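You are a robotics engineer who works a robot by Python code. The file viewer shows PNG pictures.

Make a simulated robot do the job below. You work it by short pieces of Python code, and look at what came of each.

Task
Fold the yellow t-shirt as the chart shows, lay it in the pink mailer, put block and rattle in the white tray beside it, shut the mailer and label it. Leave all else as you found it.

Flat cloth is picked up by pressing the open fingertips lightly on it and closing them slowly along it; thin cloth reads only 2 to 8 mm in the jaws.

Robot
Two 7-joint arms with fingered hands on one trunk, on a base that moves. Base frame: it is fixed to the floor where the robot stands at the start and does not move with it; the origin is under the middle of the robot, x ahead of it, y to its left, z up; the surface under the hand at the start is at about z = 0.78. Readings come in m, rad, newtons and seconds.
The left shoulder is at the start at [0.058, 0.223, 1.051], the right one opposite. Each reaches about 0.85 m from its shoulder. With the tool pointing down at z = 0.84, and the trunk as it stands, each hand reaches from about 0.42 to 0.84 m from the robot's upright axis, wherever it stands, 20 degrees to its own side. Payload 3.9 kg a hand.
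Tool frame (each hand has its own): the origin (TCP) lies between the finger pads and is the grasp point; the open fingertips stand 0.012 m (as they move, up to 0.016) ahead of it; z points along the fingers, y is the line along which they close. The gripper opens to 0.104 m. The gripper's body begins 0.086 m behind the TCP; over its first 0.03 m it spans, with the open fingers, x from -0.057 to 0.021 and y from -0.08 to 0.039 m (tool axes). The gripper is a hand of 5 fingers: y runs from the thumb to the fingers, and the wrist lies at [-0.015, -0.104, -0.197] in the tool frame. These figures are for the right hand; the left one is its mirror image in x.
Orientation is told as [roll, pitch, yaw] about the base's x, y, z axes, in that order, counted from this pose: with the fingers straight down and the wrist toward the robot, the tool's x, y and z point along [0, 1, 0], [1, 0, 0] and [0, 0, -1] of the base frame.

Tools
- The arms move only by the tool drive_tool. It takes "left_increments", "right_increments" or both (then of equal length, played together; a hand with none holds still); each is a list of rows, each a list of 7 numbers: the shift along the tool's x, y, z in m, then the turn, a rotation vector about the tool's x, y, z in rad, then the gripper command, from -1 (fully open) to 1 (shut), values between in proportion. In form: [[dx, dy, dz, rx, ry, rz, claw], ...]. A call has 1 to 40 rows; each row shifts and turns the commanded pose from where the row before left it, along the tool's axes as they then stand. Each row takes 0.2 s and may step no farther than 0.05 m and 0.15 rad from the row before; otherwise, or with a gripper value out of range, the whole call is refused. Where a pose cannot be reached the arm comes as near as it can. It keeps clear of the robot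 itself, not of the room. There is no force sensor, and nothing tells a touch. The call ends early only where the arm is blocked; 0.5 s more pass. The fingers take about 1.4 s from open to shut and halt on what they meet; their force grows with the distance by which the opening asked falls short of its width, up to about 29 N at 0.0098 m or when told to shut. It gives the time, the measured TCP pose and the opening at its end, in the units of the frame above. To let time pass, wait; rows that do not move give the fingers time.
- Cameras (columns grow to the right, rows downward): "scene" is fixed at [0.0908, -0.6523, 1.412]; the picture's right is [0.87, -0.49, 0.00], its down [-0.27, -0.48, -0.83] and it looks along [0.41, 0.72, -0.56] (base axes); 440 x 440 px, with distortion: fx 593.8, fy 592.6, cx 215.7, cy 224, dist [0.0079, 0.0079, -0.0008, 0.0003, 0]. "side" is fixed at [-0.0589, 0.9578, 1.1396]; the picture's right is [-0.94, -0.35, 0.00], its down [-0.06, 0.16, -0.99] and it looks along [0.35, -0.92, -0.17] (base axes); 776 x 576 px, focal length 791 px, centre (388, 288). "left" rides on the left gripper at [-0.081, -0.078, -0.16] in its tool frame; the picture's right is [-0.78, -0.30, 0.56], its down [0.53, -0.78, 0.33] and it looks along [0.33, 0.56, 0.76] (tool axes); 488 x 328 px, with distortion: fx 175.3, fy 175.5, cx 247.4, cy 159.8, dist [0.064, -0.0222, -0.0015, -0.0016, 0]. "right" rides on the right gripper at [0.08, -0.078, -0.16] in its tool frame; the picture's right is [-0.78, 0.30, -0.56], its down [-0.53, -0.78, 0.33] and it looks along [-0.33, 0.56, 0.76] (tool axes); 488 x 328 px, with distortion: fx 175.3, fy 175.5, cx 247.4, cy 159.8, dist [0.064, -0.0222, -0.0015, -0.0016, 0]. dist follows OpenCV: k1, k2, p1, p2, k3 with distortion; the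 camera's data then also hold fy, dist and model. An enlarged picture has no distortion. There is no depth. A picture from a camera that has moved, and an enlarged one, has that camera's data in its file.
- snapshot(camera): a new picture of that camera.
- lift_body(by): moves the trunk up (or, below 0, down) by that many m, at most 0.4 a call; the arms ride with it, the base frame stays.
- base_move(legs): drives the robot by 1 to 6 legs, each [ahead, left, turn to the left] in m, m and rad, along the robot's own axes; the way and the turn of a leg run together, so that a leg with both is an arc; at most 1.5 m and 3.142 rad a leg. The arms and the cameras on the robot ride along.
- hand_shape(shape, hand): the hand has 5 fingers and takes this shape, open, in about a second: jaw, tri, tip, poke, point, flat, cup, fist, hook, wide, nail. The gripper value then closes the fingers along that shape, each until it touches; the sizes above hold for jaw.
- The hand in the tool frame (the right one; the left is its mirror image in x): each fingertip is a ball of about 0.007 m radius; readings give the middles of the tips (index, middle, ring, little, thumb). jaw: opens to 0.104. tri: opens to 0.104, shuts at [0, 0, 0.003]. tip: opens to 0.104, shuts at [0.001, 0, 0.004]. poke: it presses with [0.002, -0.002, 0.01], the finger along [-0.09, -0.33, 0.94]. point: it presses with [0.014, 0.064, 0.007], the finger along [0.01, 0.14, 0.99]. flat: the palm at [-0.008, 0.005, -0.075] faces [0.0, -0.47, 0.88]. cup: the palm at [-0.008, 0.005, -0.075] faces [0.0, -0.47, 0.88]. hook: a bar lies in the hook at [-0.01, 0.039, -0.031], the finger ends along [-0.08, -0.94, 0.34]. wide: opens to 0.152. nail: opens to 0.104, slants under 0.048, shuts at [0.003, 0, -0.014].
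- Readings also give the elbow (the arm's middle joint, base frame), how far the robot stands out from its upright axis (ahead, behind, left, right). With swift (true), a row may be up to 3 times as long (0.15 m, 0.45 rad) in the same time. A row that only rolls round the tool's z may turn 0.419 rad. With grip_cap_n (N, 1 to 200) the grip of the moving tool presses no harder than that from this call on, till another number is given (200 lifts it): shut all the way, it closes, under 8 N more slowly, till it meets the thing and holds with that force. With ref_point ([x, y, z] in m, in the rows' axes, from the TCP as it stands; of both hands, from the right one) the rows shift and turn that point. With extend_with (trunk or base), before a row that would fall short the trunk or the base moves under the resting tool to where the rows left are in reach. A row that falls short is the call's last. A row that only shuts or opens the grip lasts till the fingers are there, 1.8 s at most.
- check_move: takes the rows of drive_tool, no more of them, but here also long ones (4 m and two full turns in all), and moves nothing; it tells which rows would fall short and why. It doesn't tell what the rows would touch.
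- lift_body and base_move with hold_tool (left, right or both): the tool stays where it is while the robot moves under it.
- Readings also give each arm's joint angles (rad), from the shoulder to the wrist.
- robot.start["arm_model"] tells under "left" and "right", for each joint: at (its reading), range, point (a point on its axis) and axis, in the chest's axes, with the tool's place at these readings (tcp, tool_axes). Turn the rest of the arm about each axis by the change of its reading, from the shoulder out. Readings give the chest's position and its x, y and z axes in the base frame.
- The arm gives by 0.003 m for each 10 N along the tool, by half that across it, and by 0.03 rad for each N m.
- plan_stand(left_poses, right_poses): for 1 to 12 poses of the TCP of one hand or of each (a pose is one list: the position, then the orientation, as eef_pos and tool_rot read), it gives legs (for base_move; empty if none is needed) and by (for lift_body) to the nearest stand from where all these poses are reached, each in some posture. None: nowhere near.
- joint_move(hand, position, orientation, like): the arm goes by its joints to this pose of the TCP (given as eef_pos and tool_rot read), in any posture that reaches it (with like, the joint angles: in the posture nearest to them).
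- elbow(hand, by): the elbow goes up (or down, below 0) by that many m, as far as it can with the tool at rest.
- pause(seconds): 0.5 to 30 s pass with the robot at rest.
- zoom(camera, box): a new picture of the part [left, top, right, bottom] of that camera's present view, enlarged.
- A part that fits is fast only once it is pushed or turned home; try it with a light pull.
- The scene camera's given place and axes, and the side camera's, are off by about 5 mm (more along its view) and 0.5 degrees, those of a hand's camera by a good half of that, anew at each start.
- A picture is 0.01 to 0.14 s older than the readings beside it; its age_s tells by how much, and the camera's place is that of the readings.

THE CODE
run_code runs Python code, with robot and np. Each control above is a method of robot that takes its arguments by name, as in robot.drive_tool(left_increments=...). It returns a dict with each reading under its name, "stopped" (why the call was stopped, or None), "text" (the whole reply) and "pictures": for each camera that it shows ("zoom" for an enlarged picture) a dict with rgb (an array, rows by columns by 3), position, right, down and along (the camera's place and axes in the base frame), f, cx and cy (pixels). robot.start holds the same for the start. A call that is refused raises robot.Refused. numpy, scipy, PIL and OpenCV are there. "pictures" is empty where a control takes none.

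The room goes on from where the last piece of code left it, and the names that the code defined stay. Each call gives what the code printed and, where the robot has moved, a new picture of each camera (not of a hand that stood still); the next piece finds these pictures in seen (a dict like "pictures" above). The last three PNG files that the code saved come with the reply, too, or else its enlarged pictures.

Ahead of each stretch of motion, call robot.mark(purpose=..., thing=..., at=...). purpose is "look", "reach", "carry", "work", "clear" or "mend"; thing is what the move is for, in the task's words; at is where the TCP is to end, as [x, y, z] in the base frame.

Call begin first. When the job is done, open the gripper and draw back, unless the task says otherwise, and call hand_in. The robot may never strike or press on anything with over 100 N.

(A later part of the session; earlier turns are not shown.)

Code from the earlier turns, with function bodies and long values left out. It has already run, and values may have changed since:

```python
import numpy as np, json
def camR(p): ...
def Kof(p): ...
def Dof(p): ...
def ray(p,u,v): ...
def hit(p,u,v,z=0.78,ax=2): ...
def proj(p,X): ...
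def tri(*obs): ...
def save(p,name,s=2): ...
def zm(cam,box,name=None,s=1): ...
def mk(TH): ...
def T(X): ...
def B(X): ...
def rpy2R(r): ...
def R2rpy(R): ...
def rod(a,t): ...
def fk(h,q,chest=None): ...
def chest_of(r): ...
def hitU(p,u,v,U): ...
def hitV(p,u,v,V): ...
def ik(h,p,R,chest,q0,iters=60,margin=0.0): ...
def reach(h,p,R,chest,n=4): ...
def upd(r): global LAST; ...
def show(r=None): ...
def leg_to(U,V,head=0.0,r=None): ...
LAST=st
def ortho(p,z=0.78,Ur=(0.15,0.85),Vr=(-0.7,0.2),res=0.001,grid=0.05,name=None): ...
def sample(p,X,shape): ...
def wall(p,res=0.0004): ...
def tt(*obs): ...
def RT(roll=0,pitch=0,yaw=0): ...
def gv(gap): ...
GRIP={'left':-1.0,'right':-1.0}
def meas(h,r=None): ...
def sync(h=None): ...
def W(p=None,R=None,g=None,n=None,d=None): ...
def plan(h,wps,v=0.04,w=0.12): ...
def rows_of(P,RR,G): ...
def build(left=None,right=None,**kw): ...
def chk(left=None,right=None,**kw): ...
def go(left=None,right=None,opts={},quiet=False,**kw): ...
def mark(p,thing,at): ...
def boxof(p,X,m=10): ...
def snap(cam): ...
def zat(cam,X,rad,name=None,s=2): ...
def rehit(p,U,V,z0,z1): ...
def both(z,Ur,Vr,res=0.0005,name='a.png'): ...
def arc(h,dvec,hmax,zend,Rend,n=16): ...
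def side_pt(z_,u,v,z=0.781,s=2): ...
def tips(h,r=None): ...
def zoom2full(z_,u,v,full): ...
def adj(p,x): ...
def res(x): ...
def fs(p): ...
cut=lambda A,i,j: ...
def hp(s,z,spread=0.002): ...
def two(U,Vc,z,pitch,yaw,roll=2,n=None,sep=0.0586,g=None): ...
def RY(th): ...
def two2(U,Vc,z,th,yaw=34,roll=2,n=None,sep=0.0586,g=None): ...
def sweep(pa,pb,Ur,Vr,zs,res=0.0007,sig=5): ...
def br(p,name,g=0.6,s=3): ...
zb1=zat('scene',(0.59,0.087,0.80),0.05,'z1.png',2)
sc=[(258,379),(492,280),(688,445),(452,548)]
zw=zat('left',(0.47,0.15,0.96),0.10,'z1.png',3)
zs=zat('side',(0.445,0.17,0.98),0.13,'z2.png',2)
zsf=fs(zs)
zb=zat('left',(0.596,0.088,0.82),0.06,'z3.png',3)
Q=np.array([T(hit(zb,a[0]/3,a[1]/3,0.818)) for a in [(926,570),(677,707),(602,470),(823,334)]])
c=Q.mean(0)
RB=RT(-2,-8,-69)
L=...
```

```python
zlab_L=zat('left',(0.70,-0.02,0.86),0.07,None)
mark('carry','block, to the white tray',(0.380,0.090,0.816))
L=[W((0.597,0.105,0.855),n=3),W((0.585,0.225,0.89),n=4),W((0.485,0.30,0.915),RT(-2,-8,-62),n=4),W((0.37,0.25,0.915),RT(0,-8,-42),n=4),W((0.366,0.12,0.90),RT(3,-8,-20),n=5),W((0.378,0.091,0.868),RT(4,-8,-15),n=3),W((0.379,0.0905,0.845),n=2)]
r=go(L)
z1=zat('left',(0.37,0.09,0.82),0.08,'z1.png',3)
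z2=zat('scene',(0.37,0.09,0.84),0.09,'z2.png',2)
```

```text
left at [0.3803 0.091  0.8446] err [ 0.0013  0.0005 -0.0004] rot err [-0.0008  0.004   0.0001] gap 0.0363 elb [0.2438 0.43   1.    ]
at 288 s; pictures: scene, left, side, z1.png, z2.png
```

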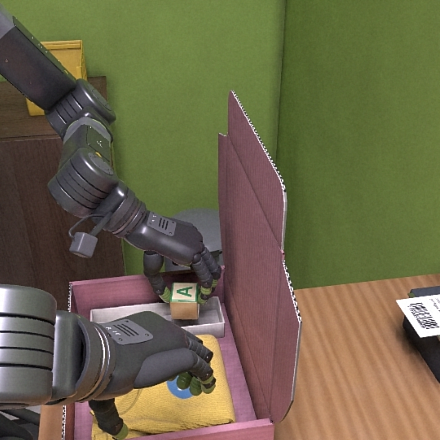

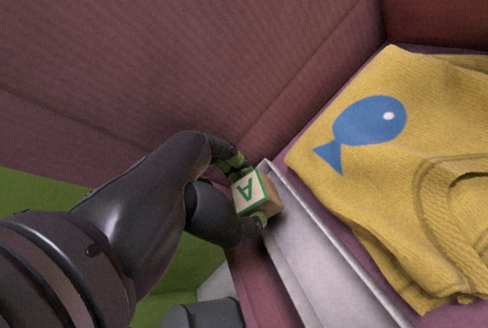

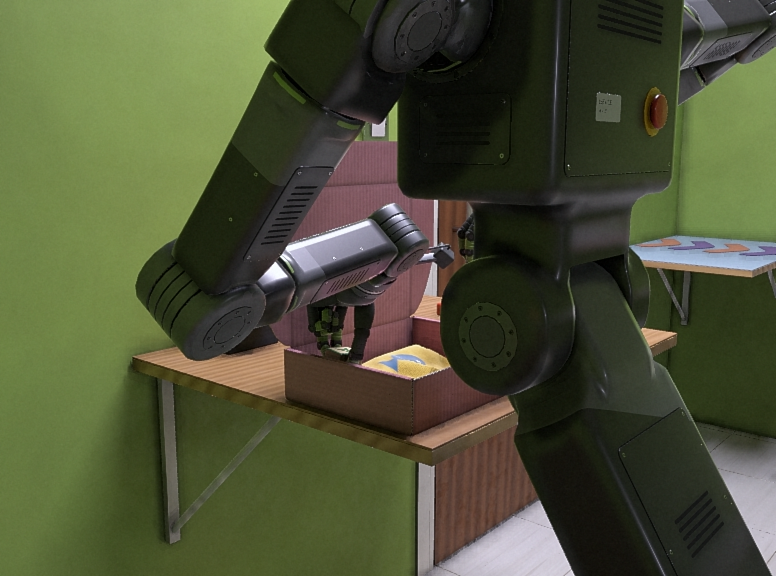

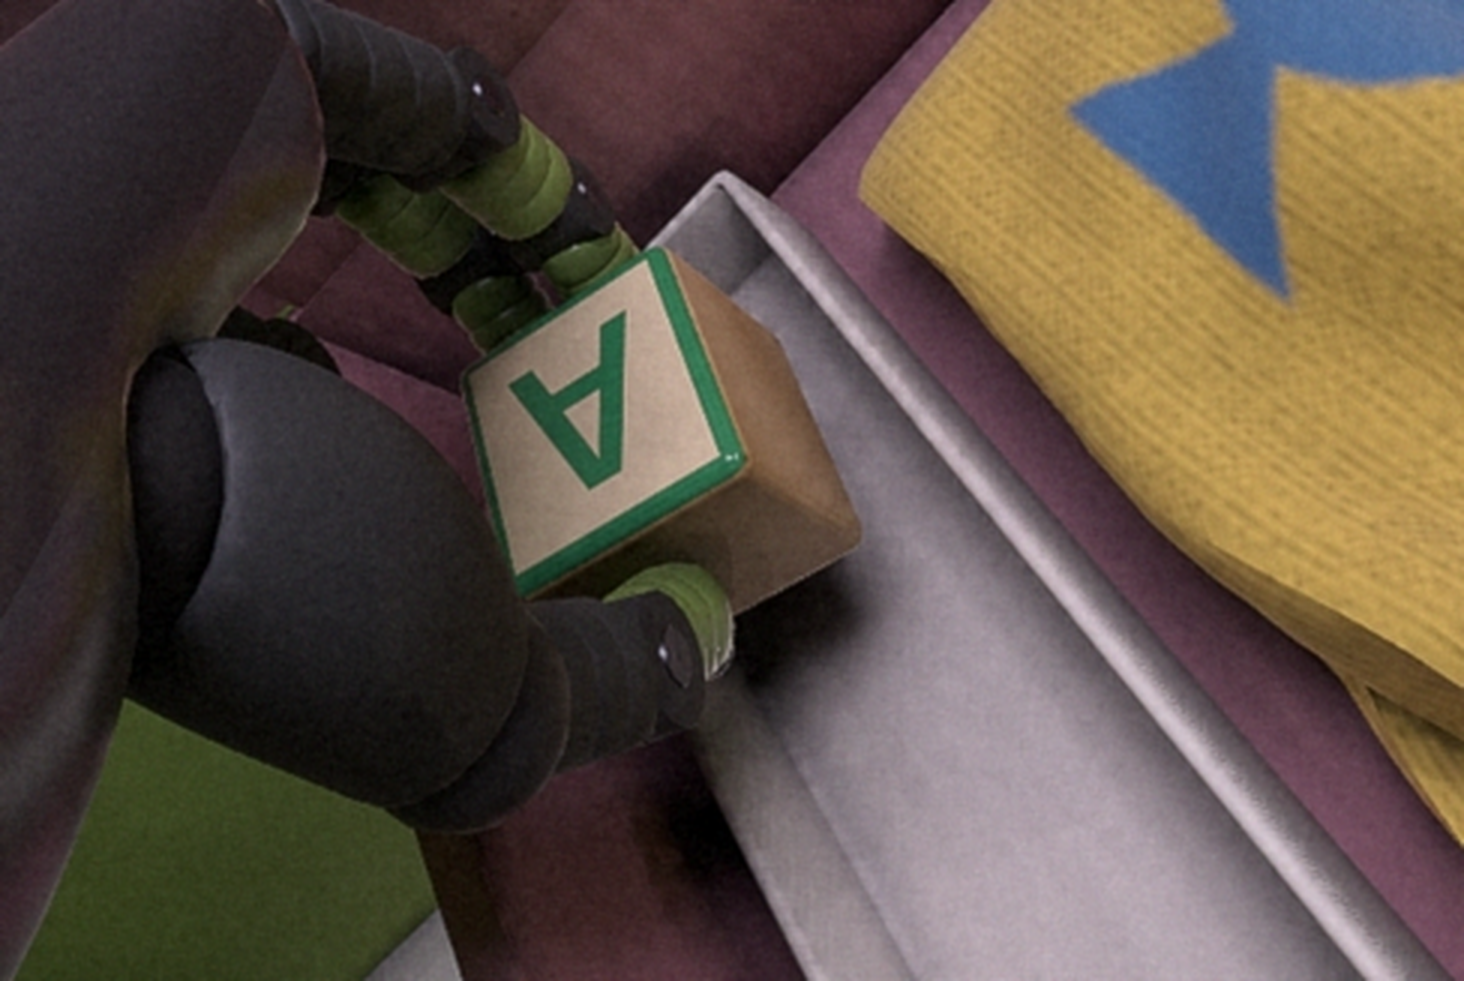

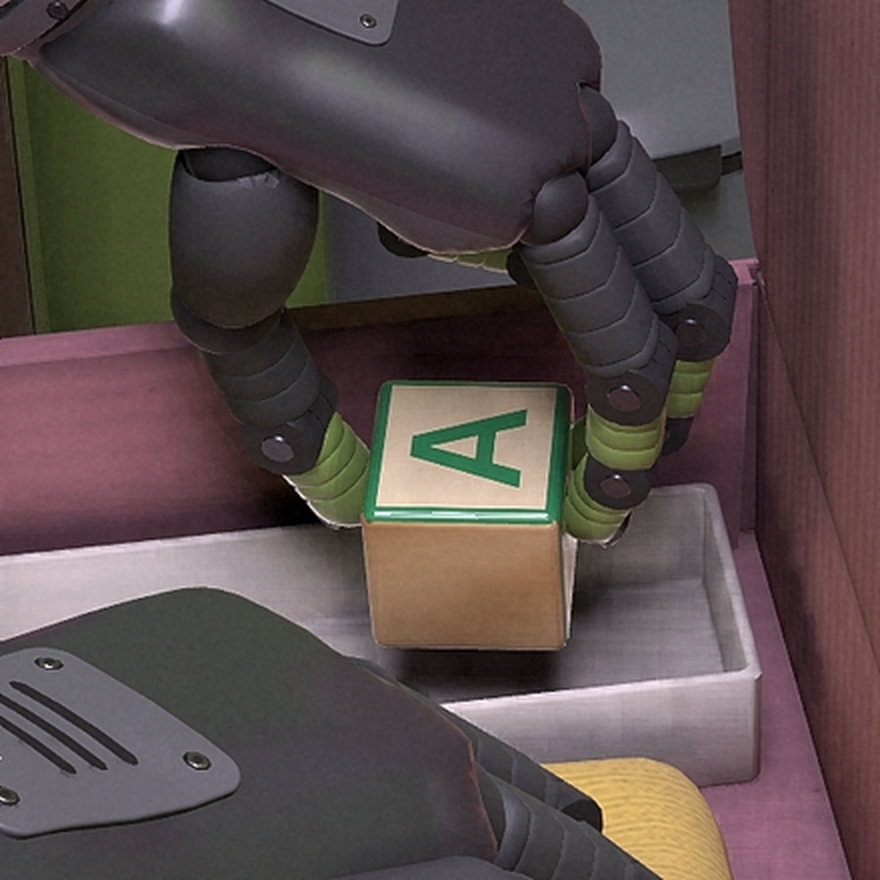

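```python
rim=[T(hit(z1,a[0]/3,a[1]/3,0.8095)).round(4) for a in [(722,180),(1400,965),(800,965)]];bl=T(hit(z1,862/3,540/3,0.814));print(rim,bl)
assert abs(rim[0][1]-0.063)<0.003 and bl[1]>0.066
r=go([W((0.379,0.091,0.8165),n=4),W(n=1),W(g=gv(0.05),n=3),W(n=1)])
mark('clear','block',(0.33,0.13,0.93))
r=go([W((0.377,0.091,0.86),n=3),W((0.335,0.13,0.94),RT(0,-8,-30),n=5)])
z2=zat('scene',(0.35,0.07,0.82),0.12,'z2.png',2)
```

```text
[array([0.4303, 0.062 , 0.8095]), array([0.2802, 0.0599, 0.8095]), array([0.3183, 0.1232, 0.8095])] [0.3547 0.0795 0.814 ]
left at [0.38   0.0921 0.8167] err [0.001  0.0011 0.0002] rot err [-0.0013  0.002   0.0001] gap 0.0496 elb [0.2345 0.432  0.993 ]
left at [0.336  0.1311 0.9404] err [0.001  0.0011 0.0004] rot err [-0.0019  0.0007 -0.0021] gap 0.0496 elb [0.2576 0.5008 1.033 ]
at 293 s; pictures: scene, left, side, z2.png
```

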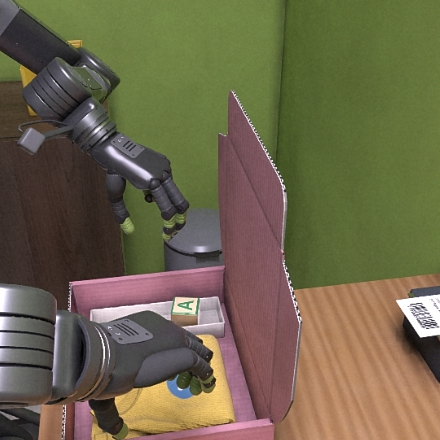

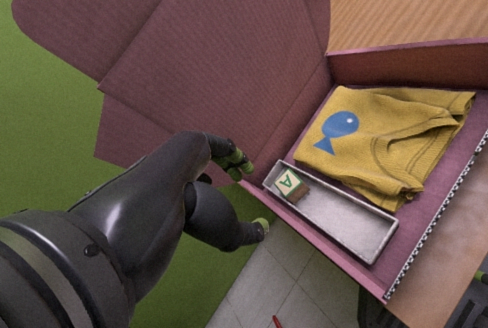

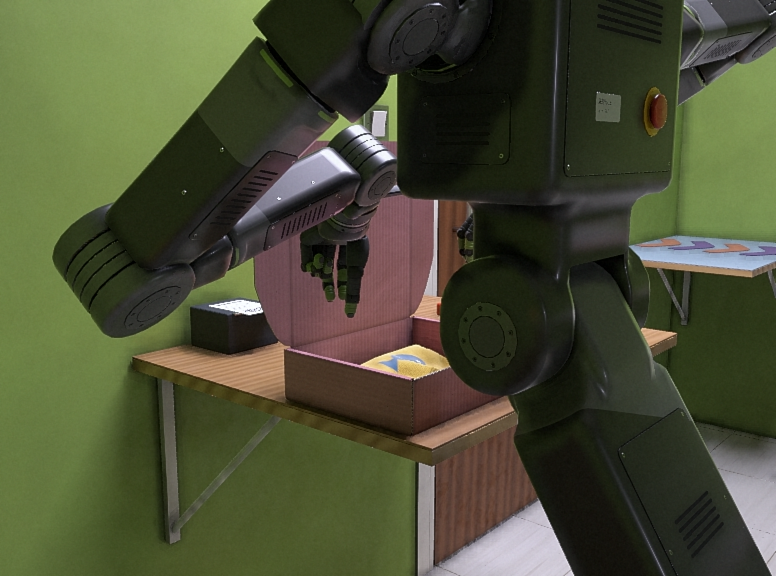

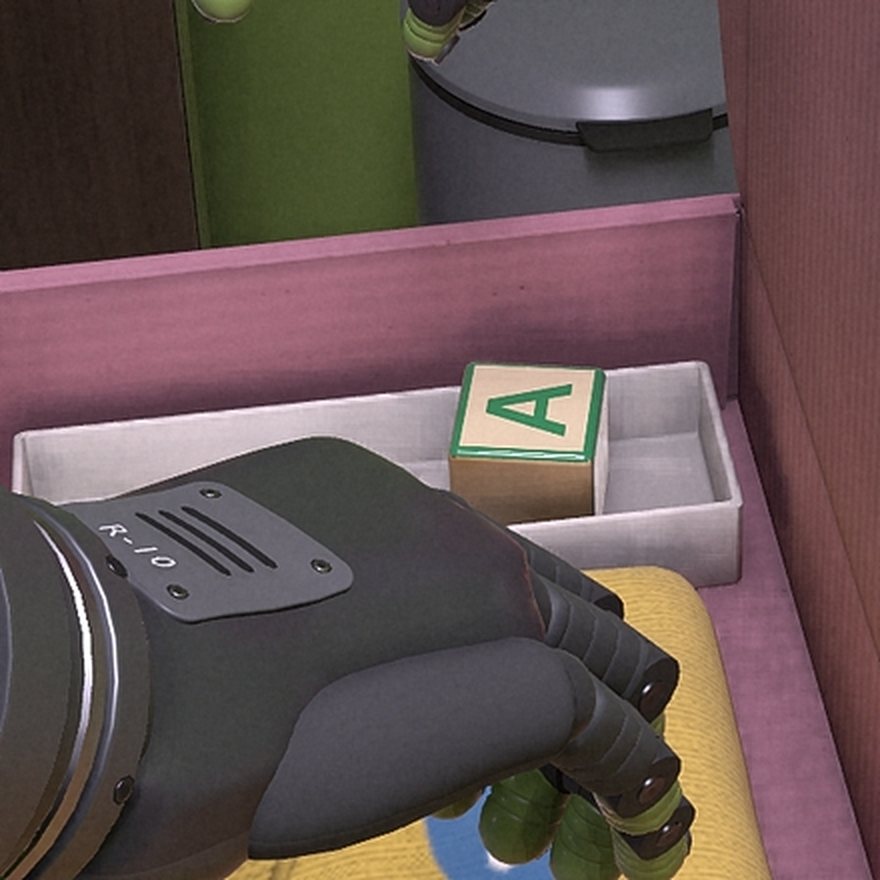

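```python
mark('reach','rattle',(0.612,-0.515,0.797))
r=upd(robot.base_move(legs=[leg_to(0.015,-0.035)],hold_tool='left'));sync();show()
r=upd(robot.hand_shape(shape='tri',hand='right'));GRIP['right']=-1.0
L=[W((0.33,0.27,0.96),RT(0,-10,-45),n=8)]
R_=[W((0.50,-0.49,0.92),RT(0,-15,5),gv(0.06),n=6),W((0.595,-0.515,0.86),RT(0,-15,-3),gv(0.04),n=4)]
pl=chk(L,R_+[W((0.612,-0.515,0.797),n=4)])
```

```text
left T [0.3358 0.1386 0.9399] rot [-0.002 -0.14  -0.864] gap 0.0496 elb [0.1144 0.494  1.159 ] q [0.679, 1.201, -1.243, 2.457, 0.372, -0.932, 0.942]
right T [ 0.2844 -0.3852  0.9597] rot [-0.002 -0.143  0.349] gap 0.0592 elb [-0.0304 -0.5679  1.325 ] q [0.756, 1.895, -1.421, 2.248, 2.176, -0.23, -0.995]
base T [ 0.0124 -0.0286] -0.08163549103956215 chest [-0.0159 -0.0281  1.2603] trunk [-0.375, 0.017] t 298.0
left_increments 14 max 0.0166 0.034
right_increments 14 max 0.0482 0.103
every row is in reach
left fingertips at the last pose, as now bent (base frame): [[0.408, 0.109, 0.961], [0.424, 0.116, 0.961], [0.418, 0.167, 1.014], [0.428, 0.174, 1.019], [0.388, 0.171, 0.951]]
right fingertips at the last pose, as now bent (base frame): [[0.458, -0.706, 0.808], [0.453, -0.722, 0.807], [0.375, -0.707, 0.843], [0.367, -0.716, 0.848], [0.351, -0.67, 0.779]]
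at 299 s; pictures: scene, right, left, side
```

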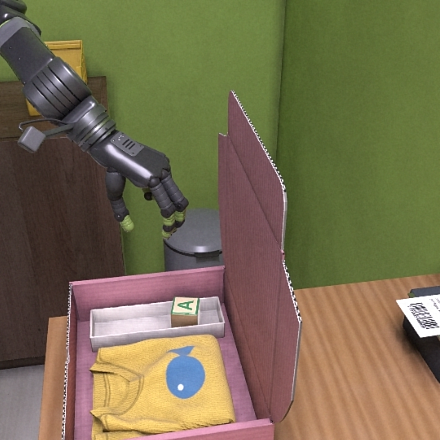

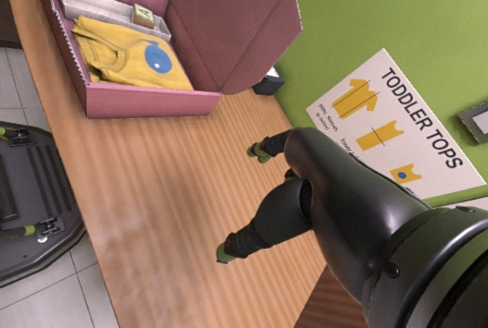

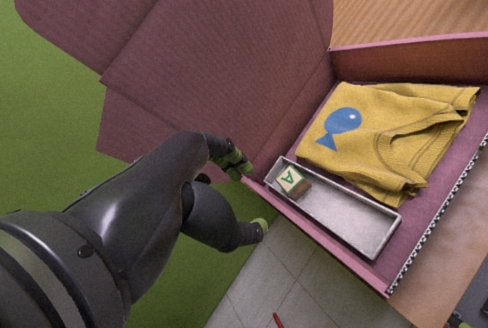

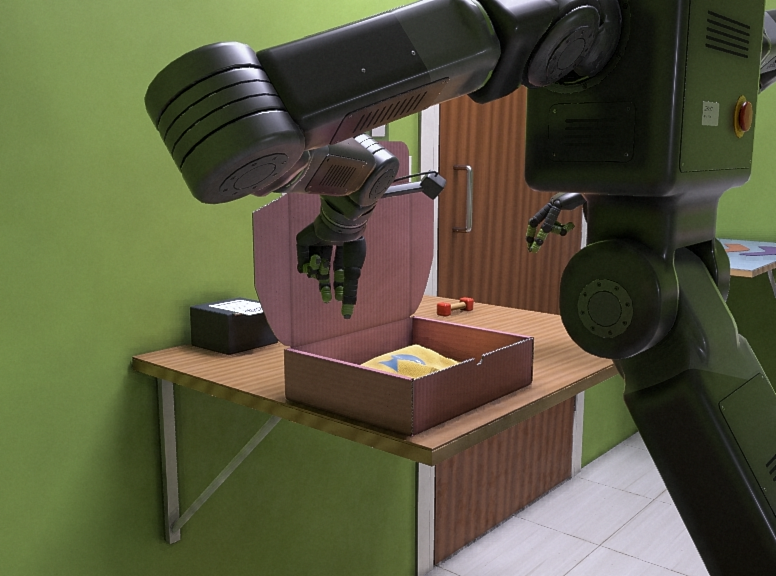

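```python
zc=zm('right',[300,40,488,210],'z2.png',3)
r=go(L,R_)
zra=zat('right',(0.612,-0.515,0.795),0.06,'z1.png',3)
zrs=zat('side',(0.612,-0.515,0.795),0.07,'z3.png',2)
```

```text
left at [0.3302 0.2696 0.9595] err [ 0.0002 -0.0004 -0.0005] rot err [-0.0024  0.0004 -0.0004] gap 0.0496 elb [0.0188 0.5233 1.2769]
right at [ 0.5962 -0.5151  0.8587] err [ 0.0012 -0.0001 -0.0013] rot err [-0.0038  0.002  -0.0011] gap 0.0488 elb [ 0.1562 -0.5166  1.119 ]
at 302 s; pictures: scene, right, left, side, z2.png, z1.png, z3.png
```

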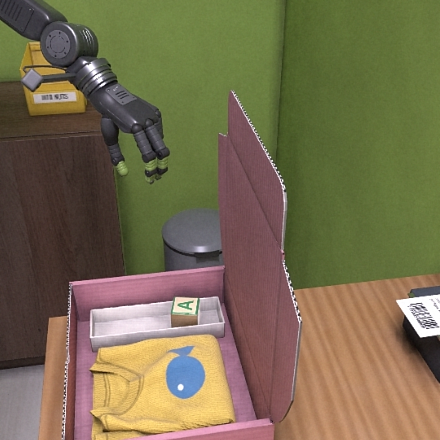

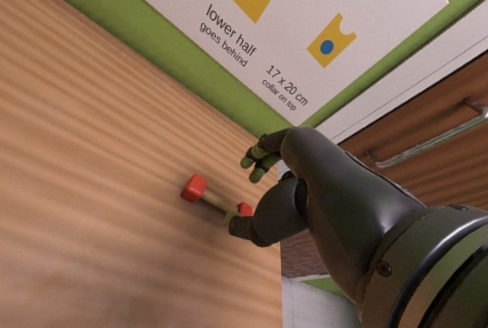

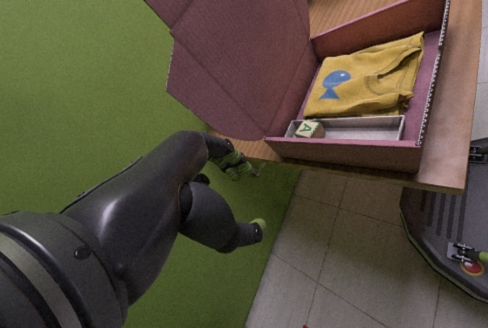

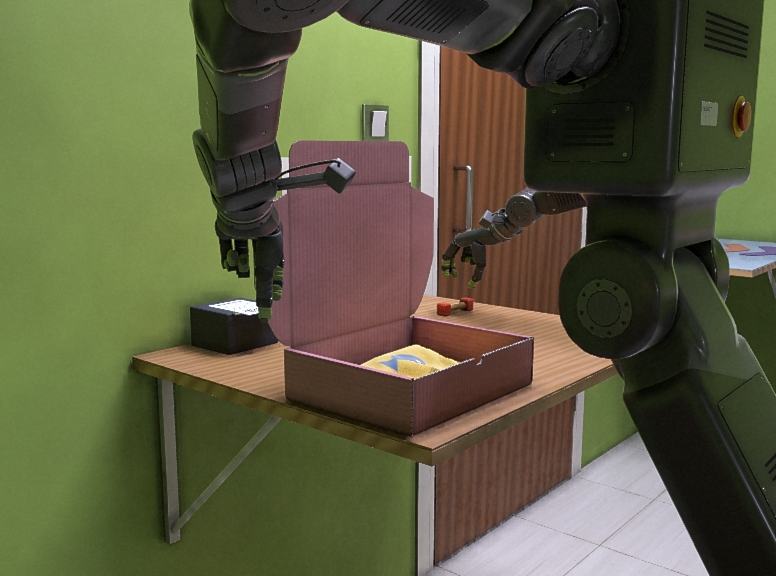

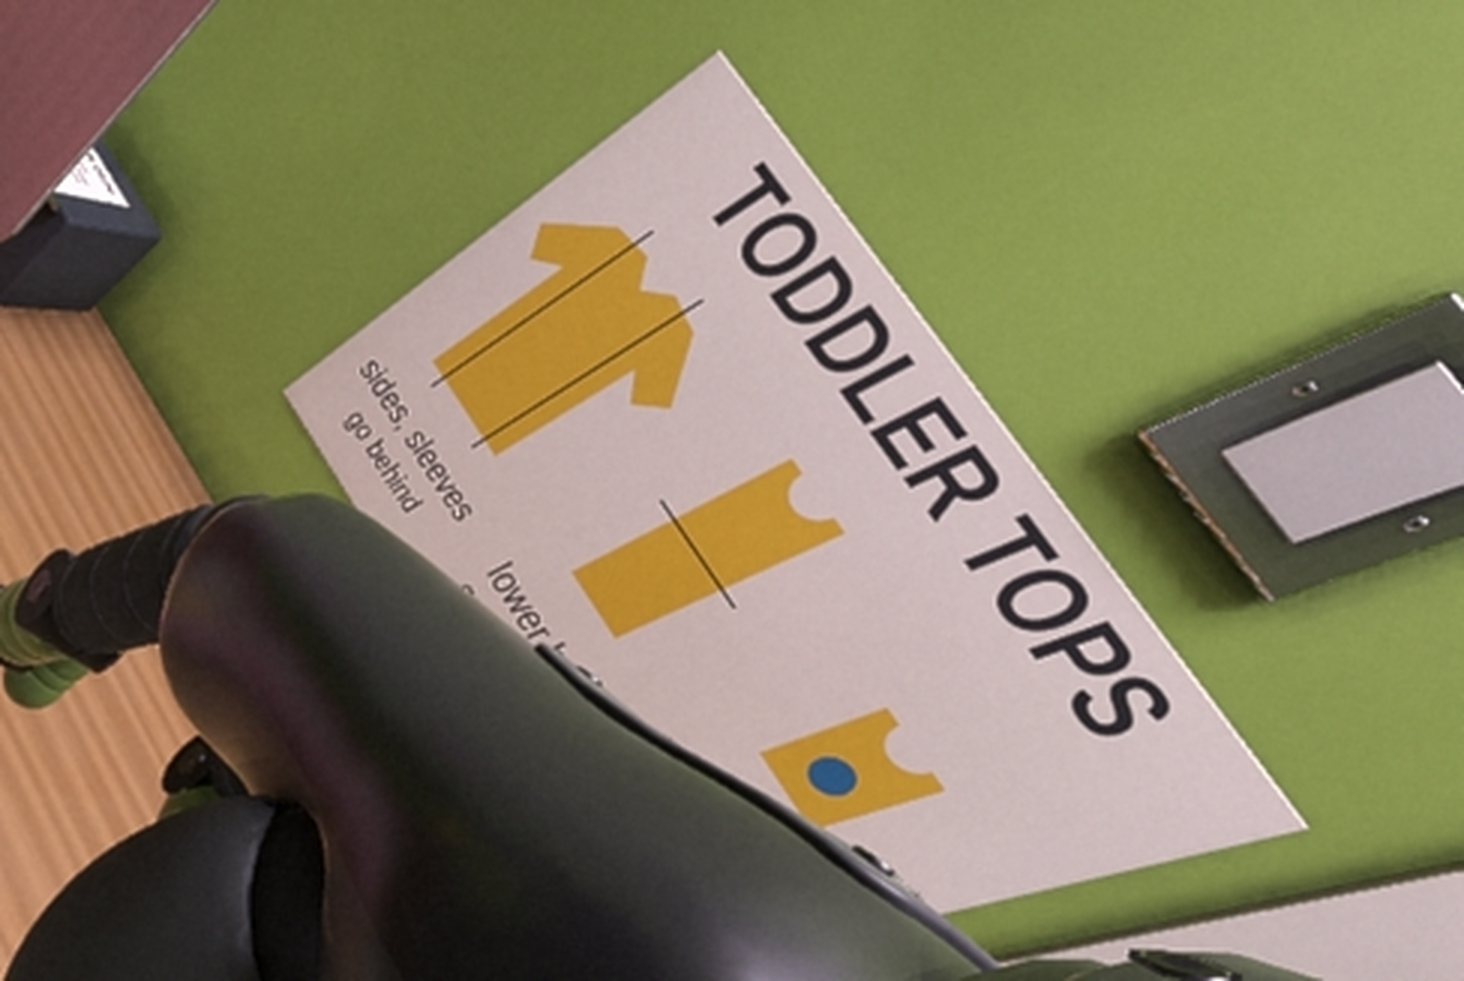

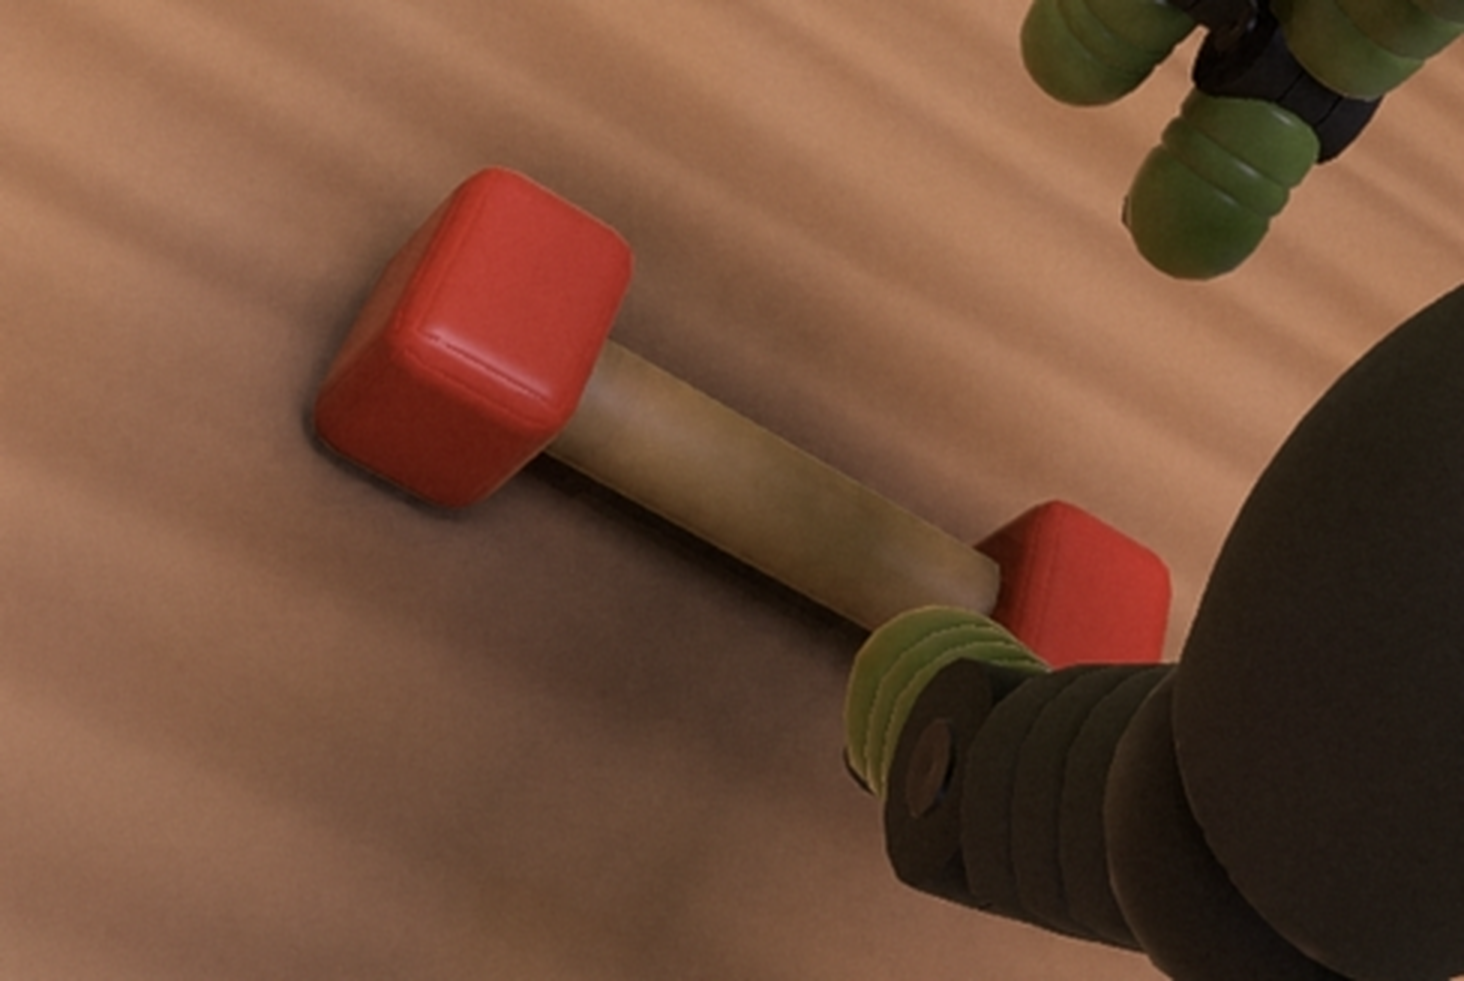

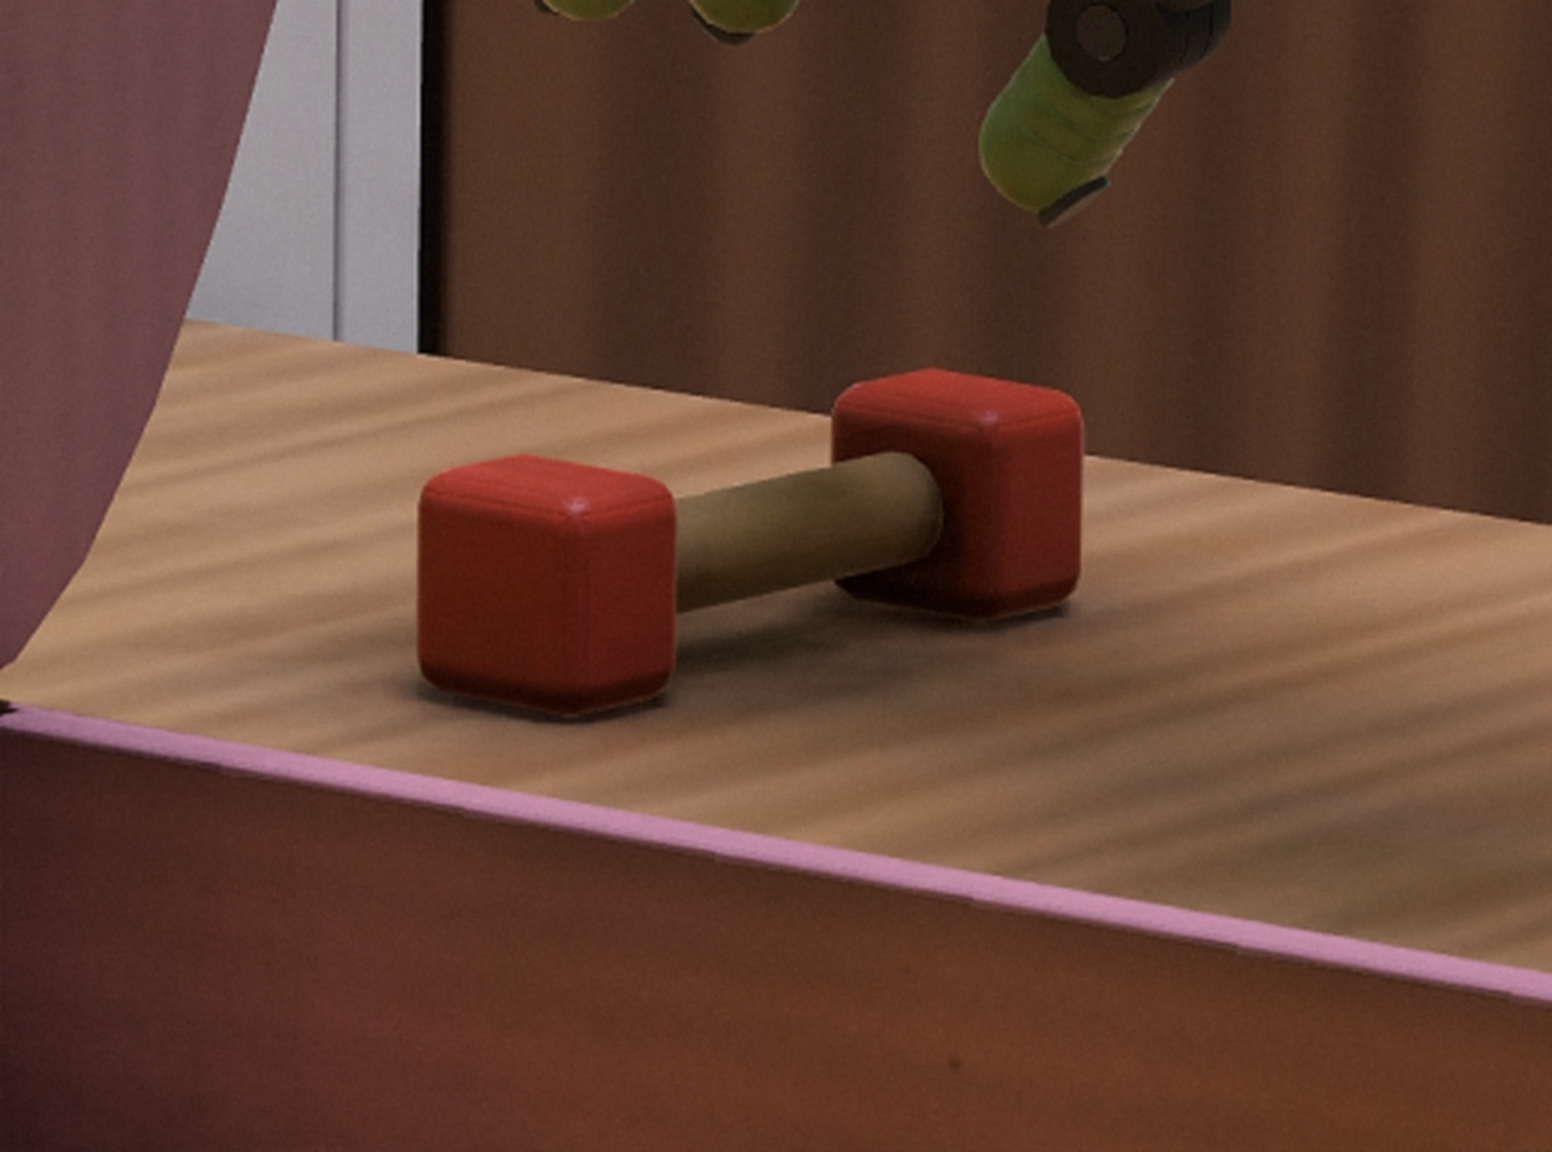

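```python
show()
p=snap('right'); save(p,'r0.png',2)
ps=snap('scene'); save(ps,'s0.png',2)
```

```text
left T [0.3302 0.2696 0.9595] rot [-0.002 -0.176 -1.131] gap 0.0496 elb [0.0188 0.5233 1.2769] q [0.702, 1.676, -1.239, 2.239, 1.639, -0.305, -0.435]
right T [ 0.5962 -0.5151  0.8587] rot [-0.004 -0.26  -0.398] gap 0.0488 elb [ 0.1562 -0.5166  1.119 ] q [0.679, 0.993, -0.909, 1.141, 0.99, -0.377, 0.269]
base T [ 0.0125 -0.0285] -0.08163549103956215 chest [-0.0148 -0.0279  1.2603] trunk [-0.375, 0.017] t 302.2
at 302 s; pictures: r0.png, s0.png
```

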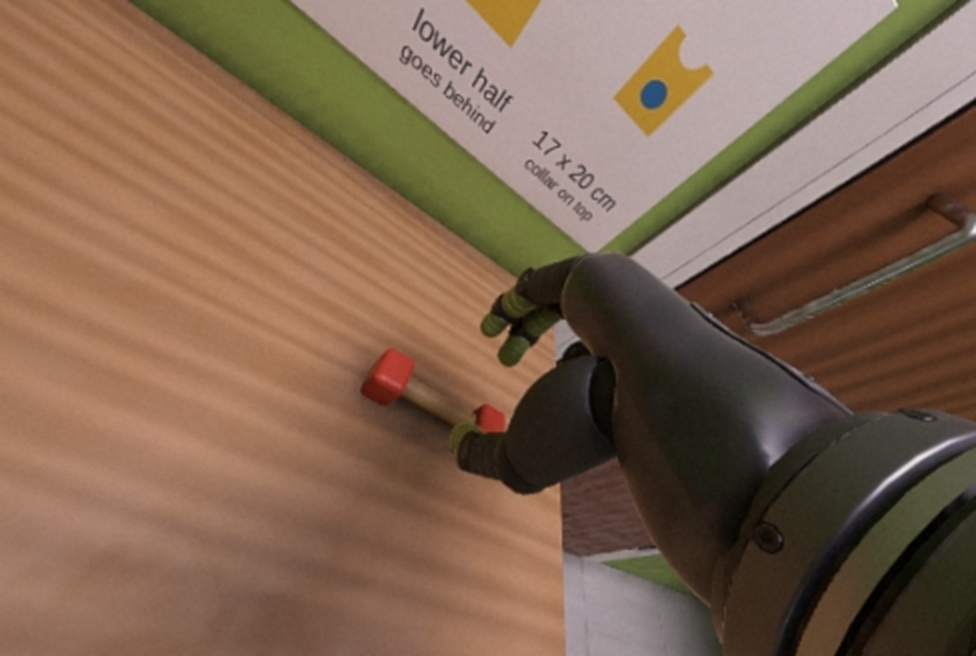

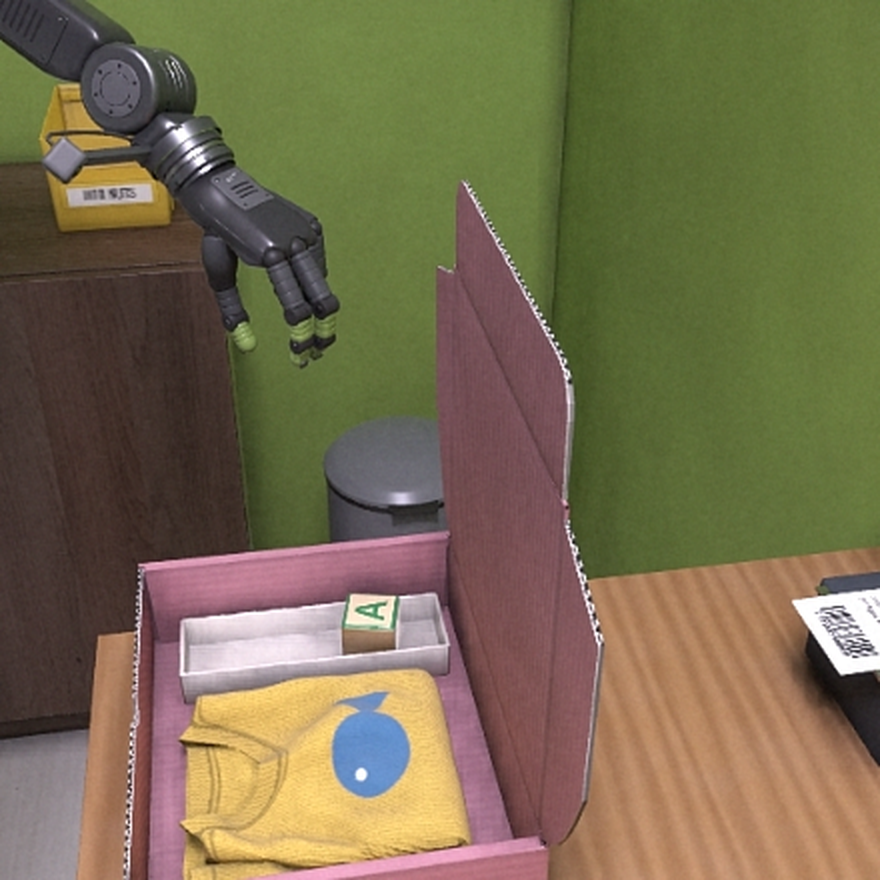

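```python
zra=zat('right',(0.612,-0.515,0.795),0.075,'zra.png',3)
print(zra['rgb'].shape)
print(tips('right'))
for nm,uv,z in [('tl',(495,170),0.811),('tr',(632,255),0.811),('br',(560,425),0.811),('bl',(400,345),0.811),('bot1',(318,425),0.781),('bot2',(460,505),0.781)]:
    print(nm,T(hit(zra,uv[0]/3,uv[1]/3,z)))
```

```text
(327, 488, 3)
[[ 0.6351 -0.5094  0.8643]
 [ 0.6224 -0.5246  0.8615]
 [ 0.5728 -0.5385  0.91  ]
 [ 0.5704 -0.5494  0.9156]
 [ 0.5707 -0.5135  0.8478]]
tl [ 0.6315 -0.463   0.811 ]
tr [ 0.6297 -0.4848  0.811 ]
br [ 0.6006 -0.4834  0.811 ]
bl [ 0.601  -0.4613  0.811 ]
bot1 [ 0.6038 -0.4612  0.781 ]
bot2 [ 0.6017 -0.4829  0.781 ]
at 302 s; pictures: zra.png
```

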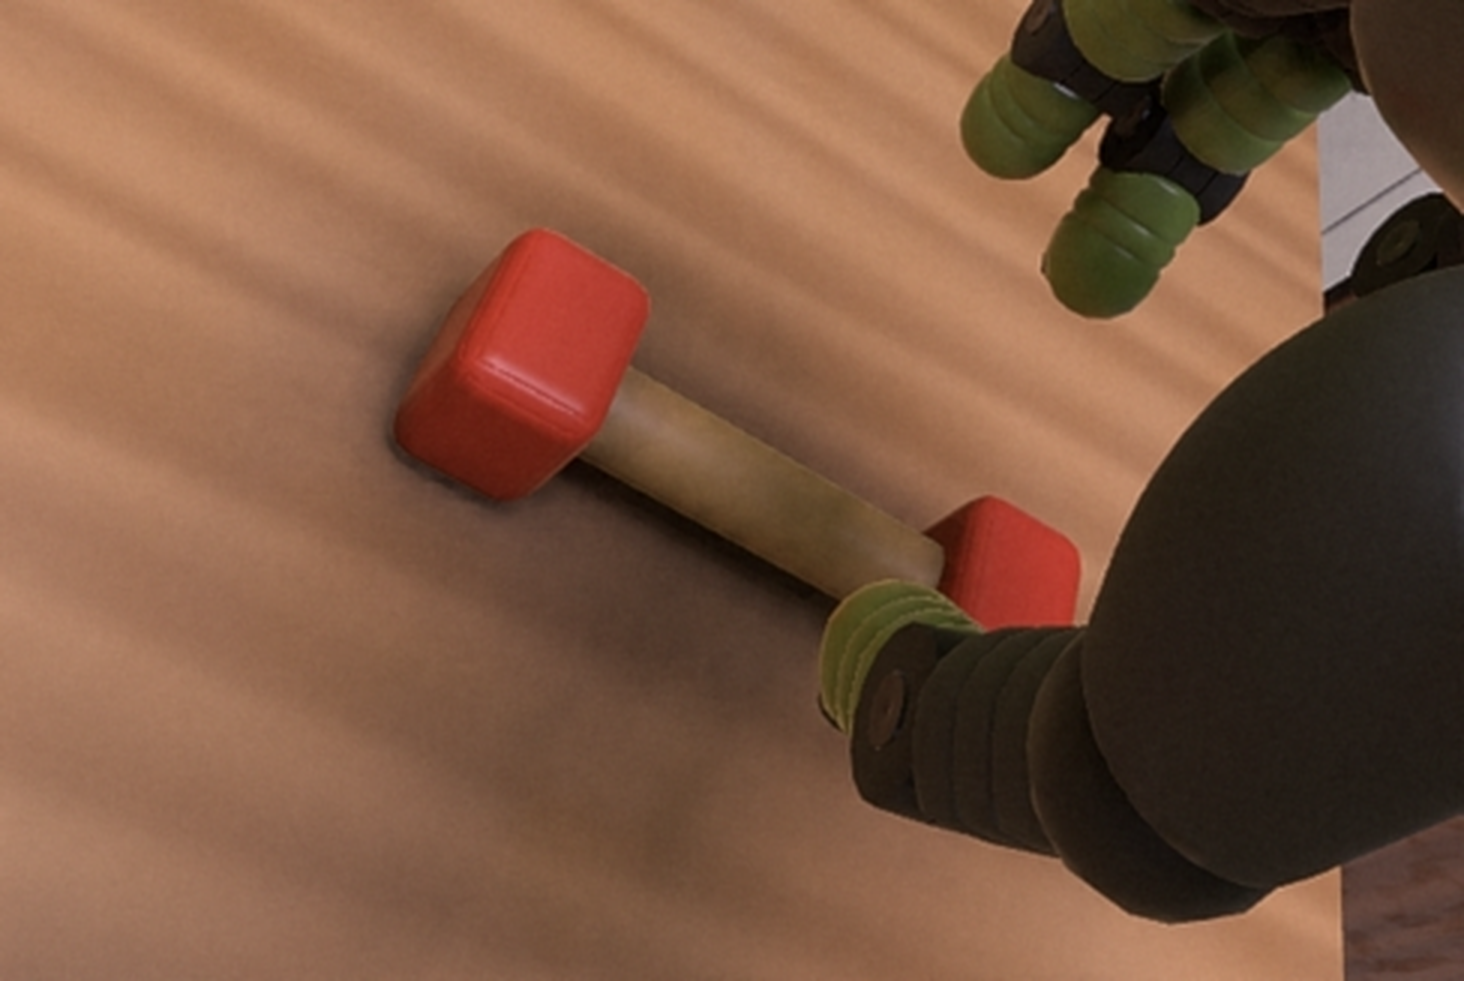

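```python
for nm,uv,z in [('tl',(538,225),0.810),('tr',(655,292),0.810),('br',(590,440),0.810),('bl',(460,362),0.810),('bot1',(390,440),0.781),('bot2',(508,505),0.781),('bar1',(605,410),0.795),('bar2',(915,570),0.795),('h2 tl',(988,495),0.81),('h2 tr',(1083,555),0.81),('barTop1',(632,366),0.7975),('barTop2',(945,545),0.7975),('barBot1',(578,458),0.7925),('barBot2',(835,598),0.7925)]:
    print(nm,T(hit(zra,uv[0]/3,uv[1]/3,z)))
print(T(zra['position']))
```

```text
tl [ 0.6275 -0.4714  0.81  ]
tr [ 0.6267 -0.49    0.81  ]
br [ 0.6012 -0.4881  0.81  ]
bl [ 0.6031 -0.469   0.81  ]
bot1 [ 0.6062 -0.4706  0.781 ]
bot2 [ 0.6047 -0.4891  0.781 ]
bar1 [ 0.6161 -0.4935  0.795 ]
bar2 [ 0.6148 -0.5479  0.795 ]
h2 tl [ 0.6222 -0.5494  0.81  ]
h2 tr [ 0.6205 -0.5682  0.81  ]
barTop1 [ 0.6229 -0.4944  0.7975]
barTop2 [ 0.6195 -0.551   0.7975]
barBot1 [ 0.6089 -0.4929  0.7925]
barBot2 [ 0.6063 -0.5367  0.7925]
[ 0.4834 -0.429   0.9951]
at 302 s; pictures: none, as the robot has not moved
```

```python
for h in ('left','right'): print(h,GRIP[h],np.round(LAST[h+'_fingertips'],4).tolist())
Rg=RT(0,-15,-3);Rp=RT(0,-15,90)
path=[W((0.6145,-0.518,0.797),Rg),W((0.60,-0.51,0.86),Rg),W((0.42,-0.36,0.93),RT(0,-15,30)),W((0.31,-0.15,0.93),RT(0,-15,70)),W((0.298,0.06,0.90),Rp),W((0.298,0.093,0.86),Rp),W((0.298,0.093,0.811),Rp)]
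chk(right=path)
pl=snap('left');save(pl,'l0.png',2)
```

```text
left 0.038461538461538325 [[-0.0094, 0.0315, 0.004], [0.0093, 0.0319, 0.0042], [0.0238, -0.0067, -0.056], [0.037, -0.0081, -0.0617], [-0.0004, -0.0333, 0.0037]]
right 0.23076923076923073 [[0.0077, 0.0387, 0.0045], [-0.0081, 0.0265, 0.0042], [-0.0248, -0.0082, -0.0552], [-0.0359, -0.0086, -0.061], [0.0003, -0.0275, 0.004]]
right_increments 27 max 0.0494 0.116
every row is in reach
right fingertips at the last pose, as now bent (base frame): [[0.317, 0.021, 0.815], [0.331, 0.01, 0.814], [0.33, -0.041, 0.862], [0.34, -0.047, 0.867], [0.305, -0.038, 0.8]]
at 302 s; pictures: scene, side, l0.png
```

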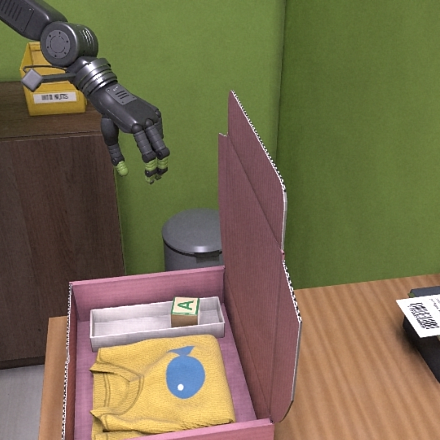

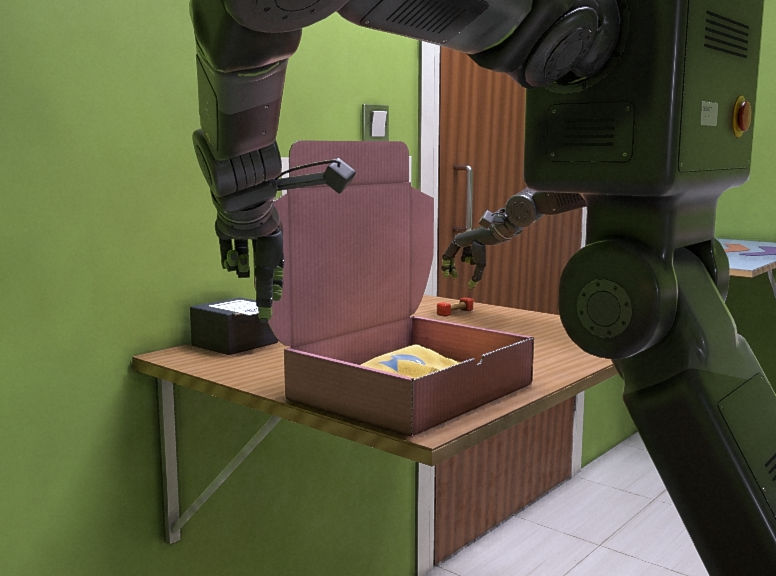

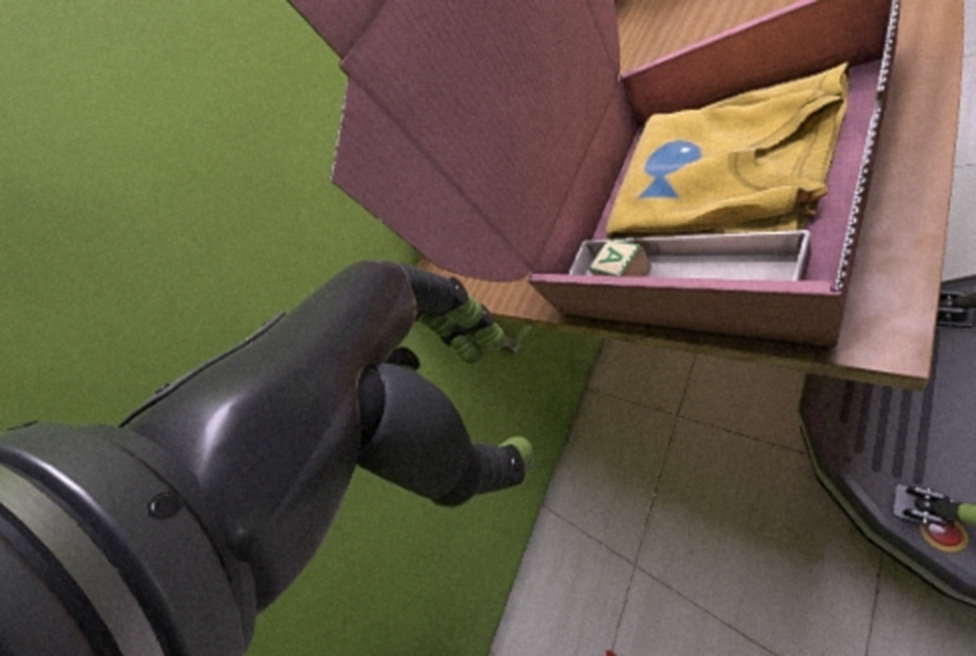

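```python
ztr=zat('left',(0.33,0.093,0.81),0.085,'ztr.png',3)
zts=zat('scene',(0.33,0.093,0.81),0.12,'zts.png',3)
print(ztr['rgb'].shape,zts['rgb'].shape)
```

```text
(327, 488, 3) (440, 440, 3)
at 302 s; pictures: ztr.png, zts.png
```

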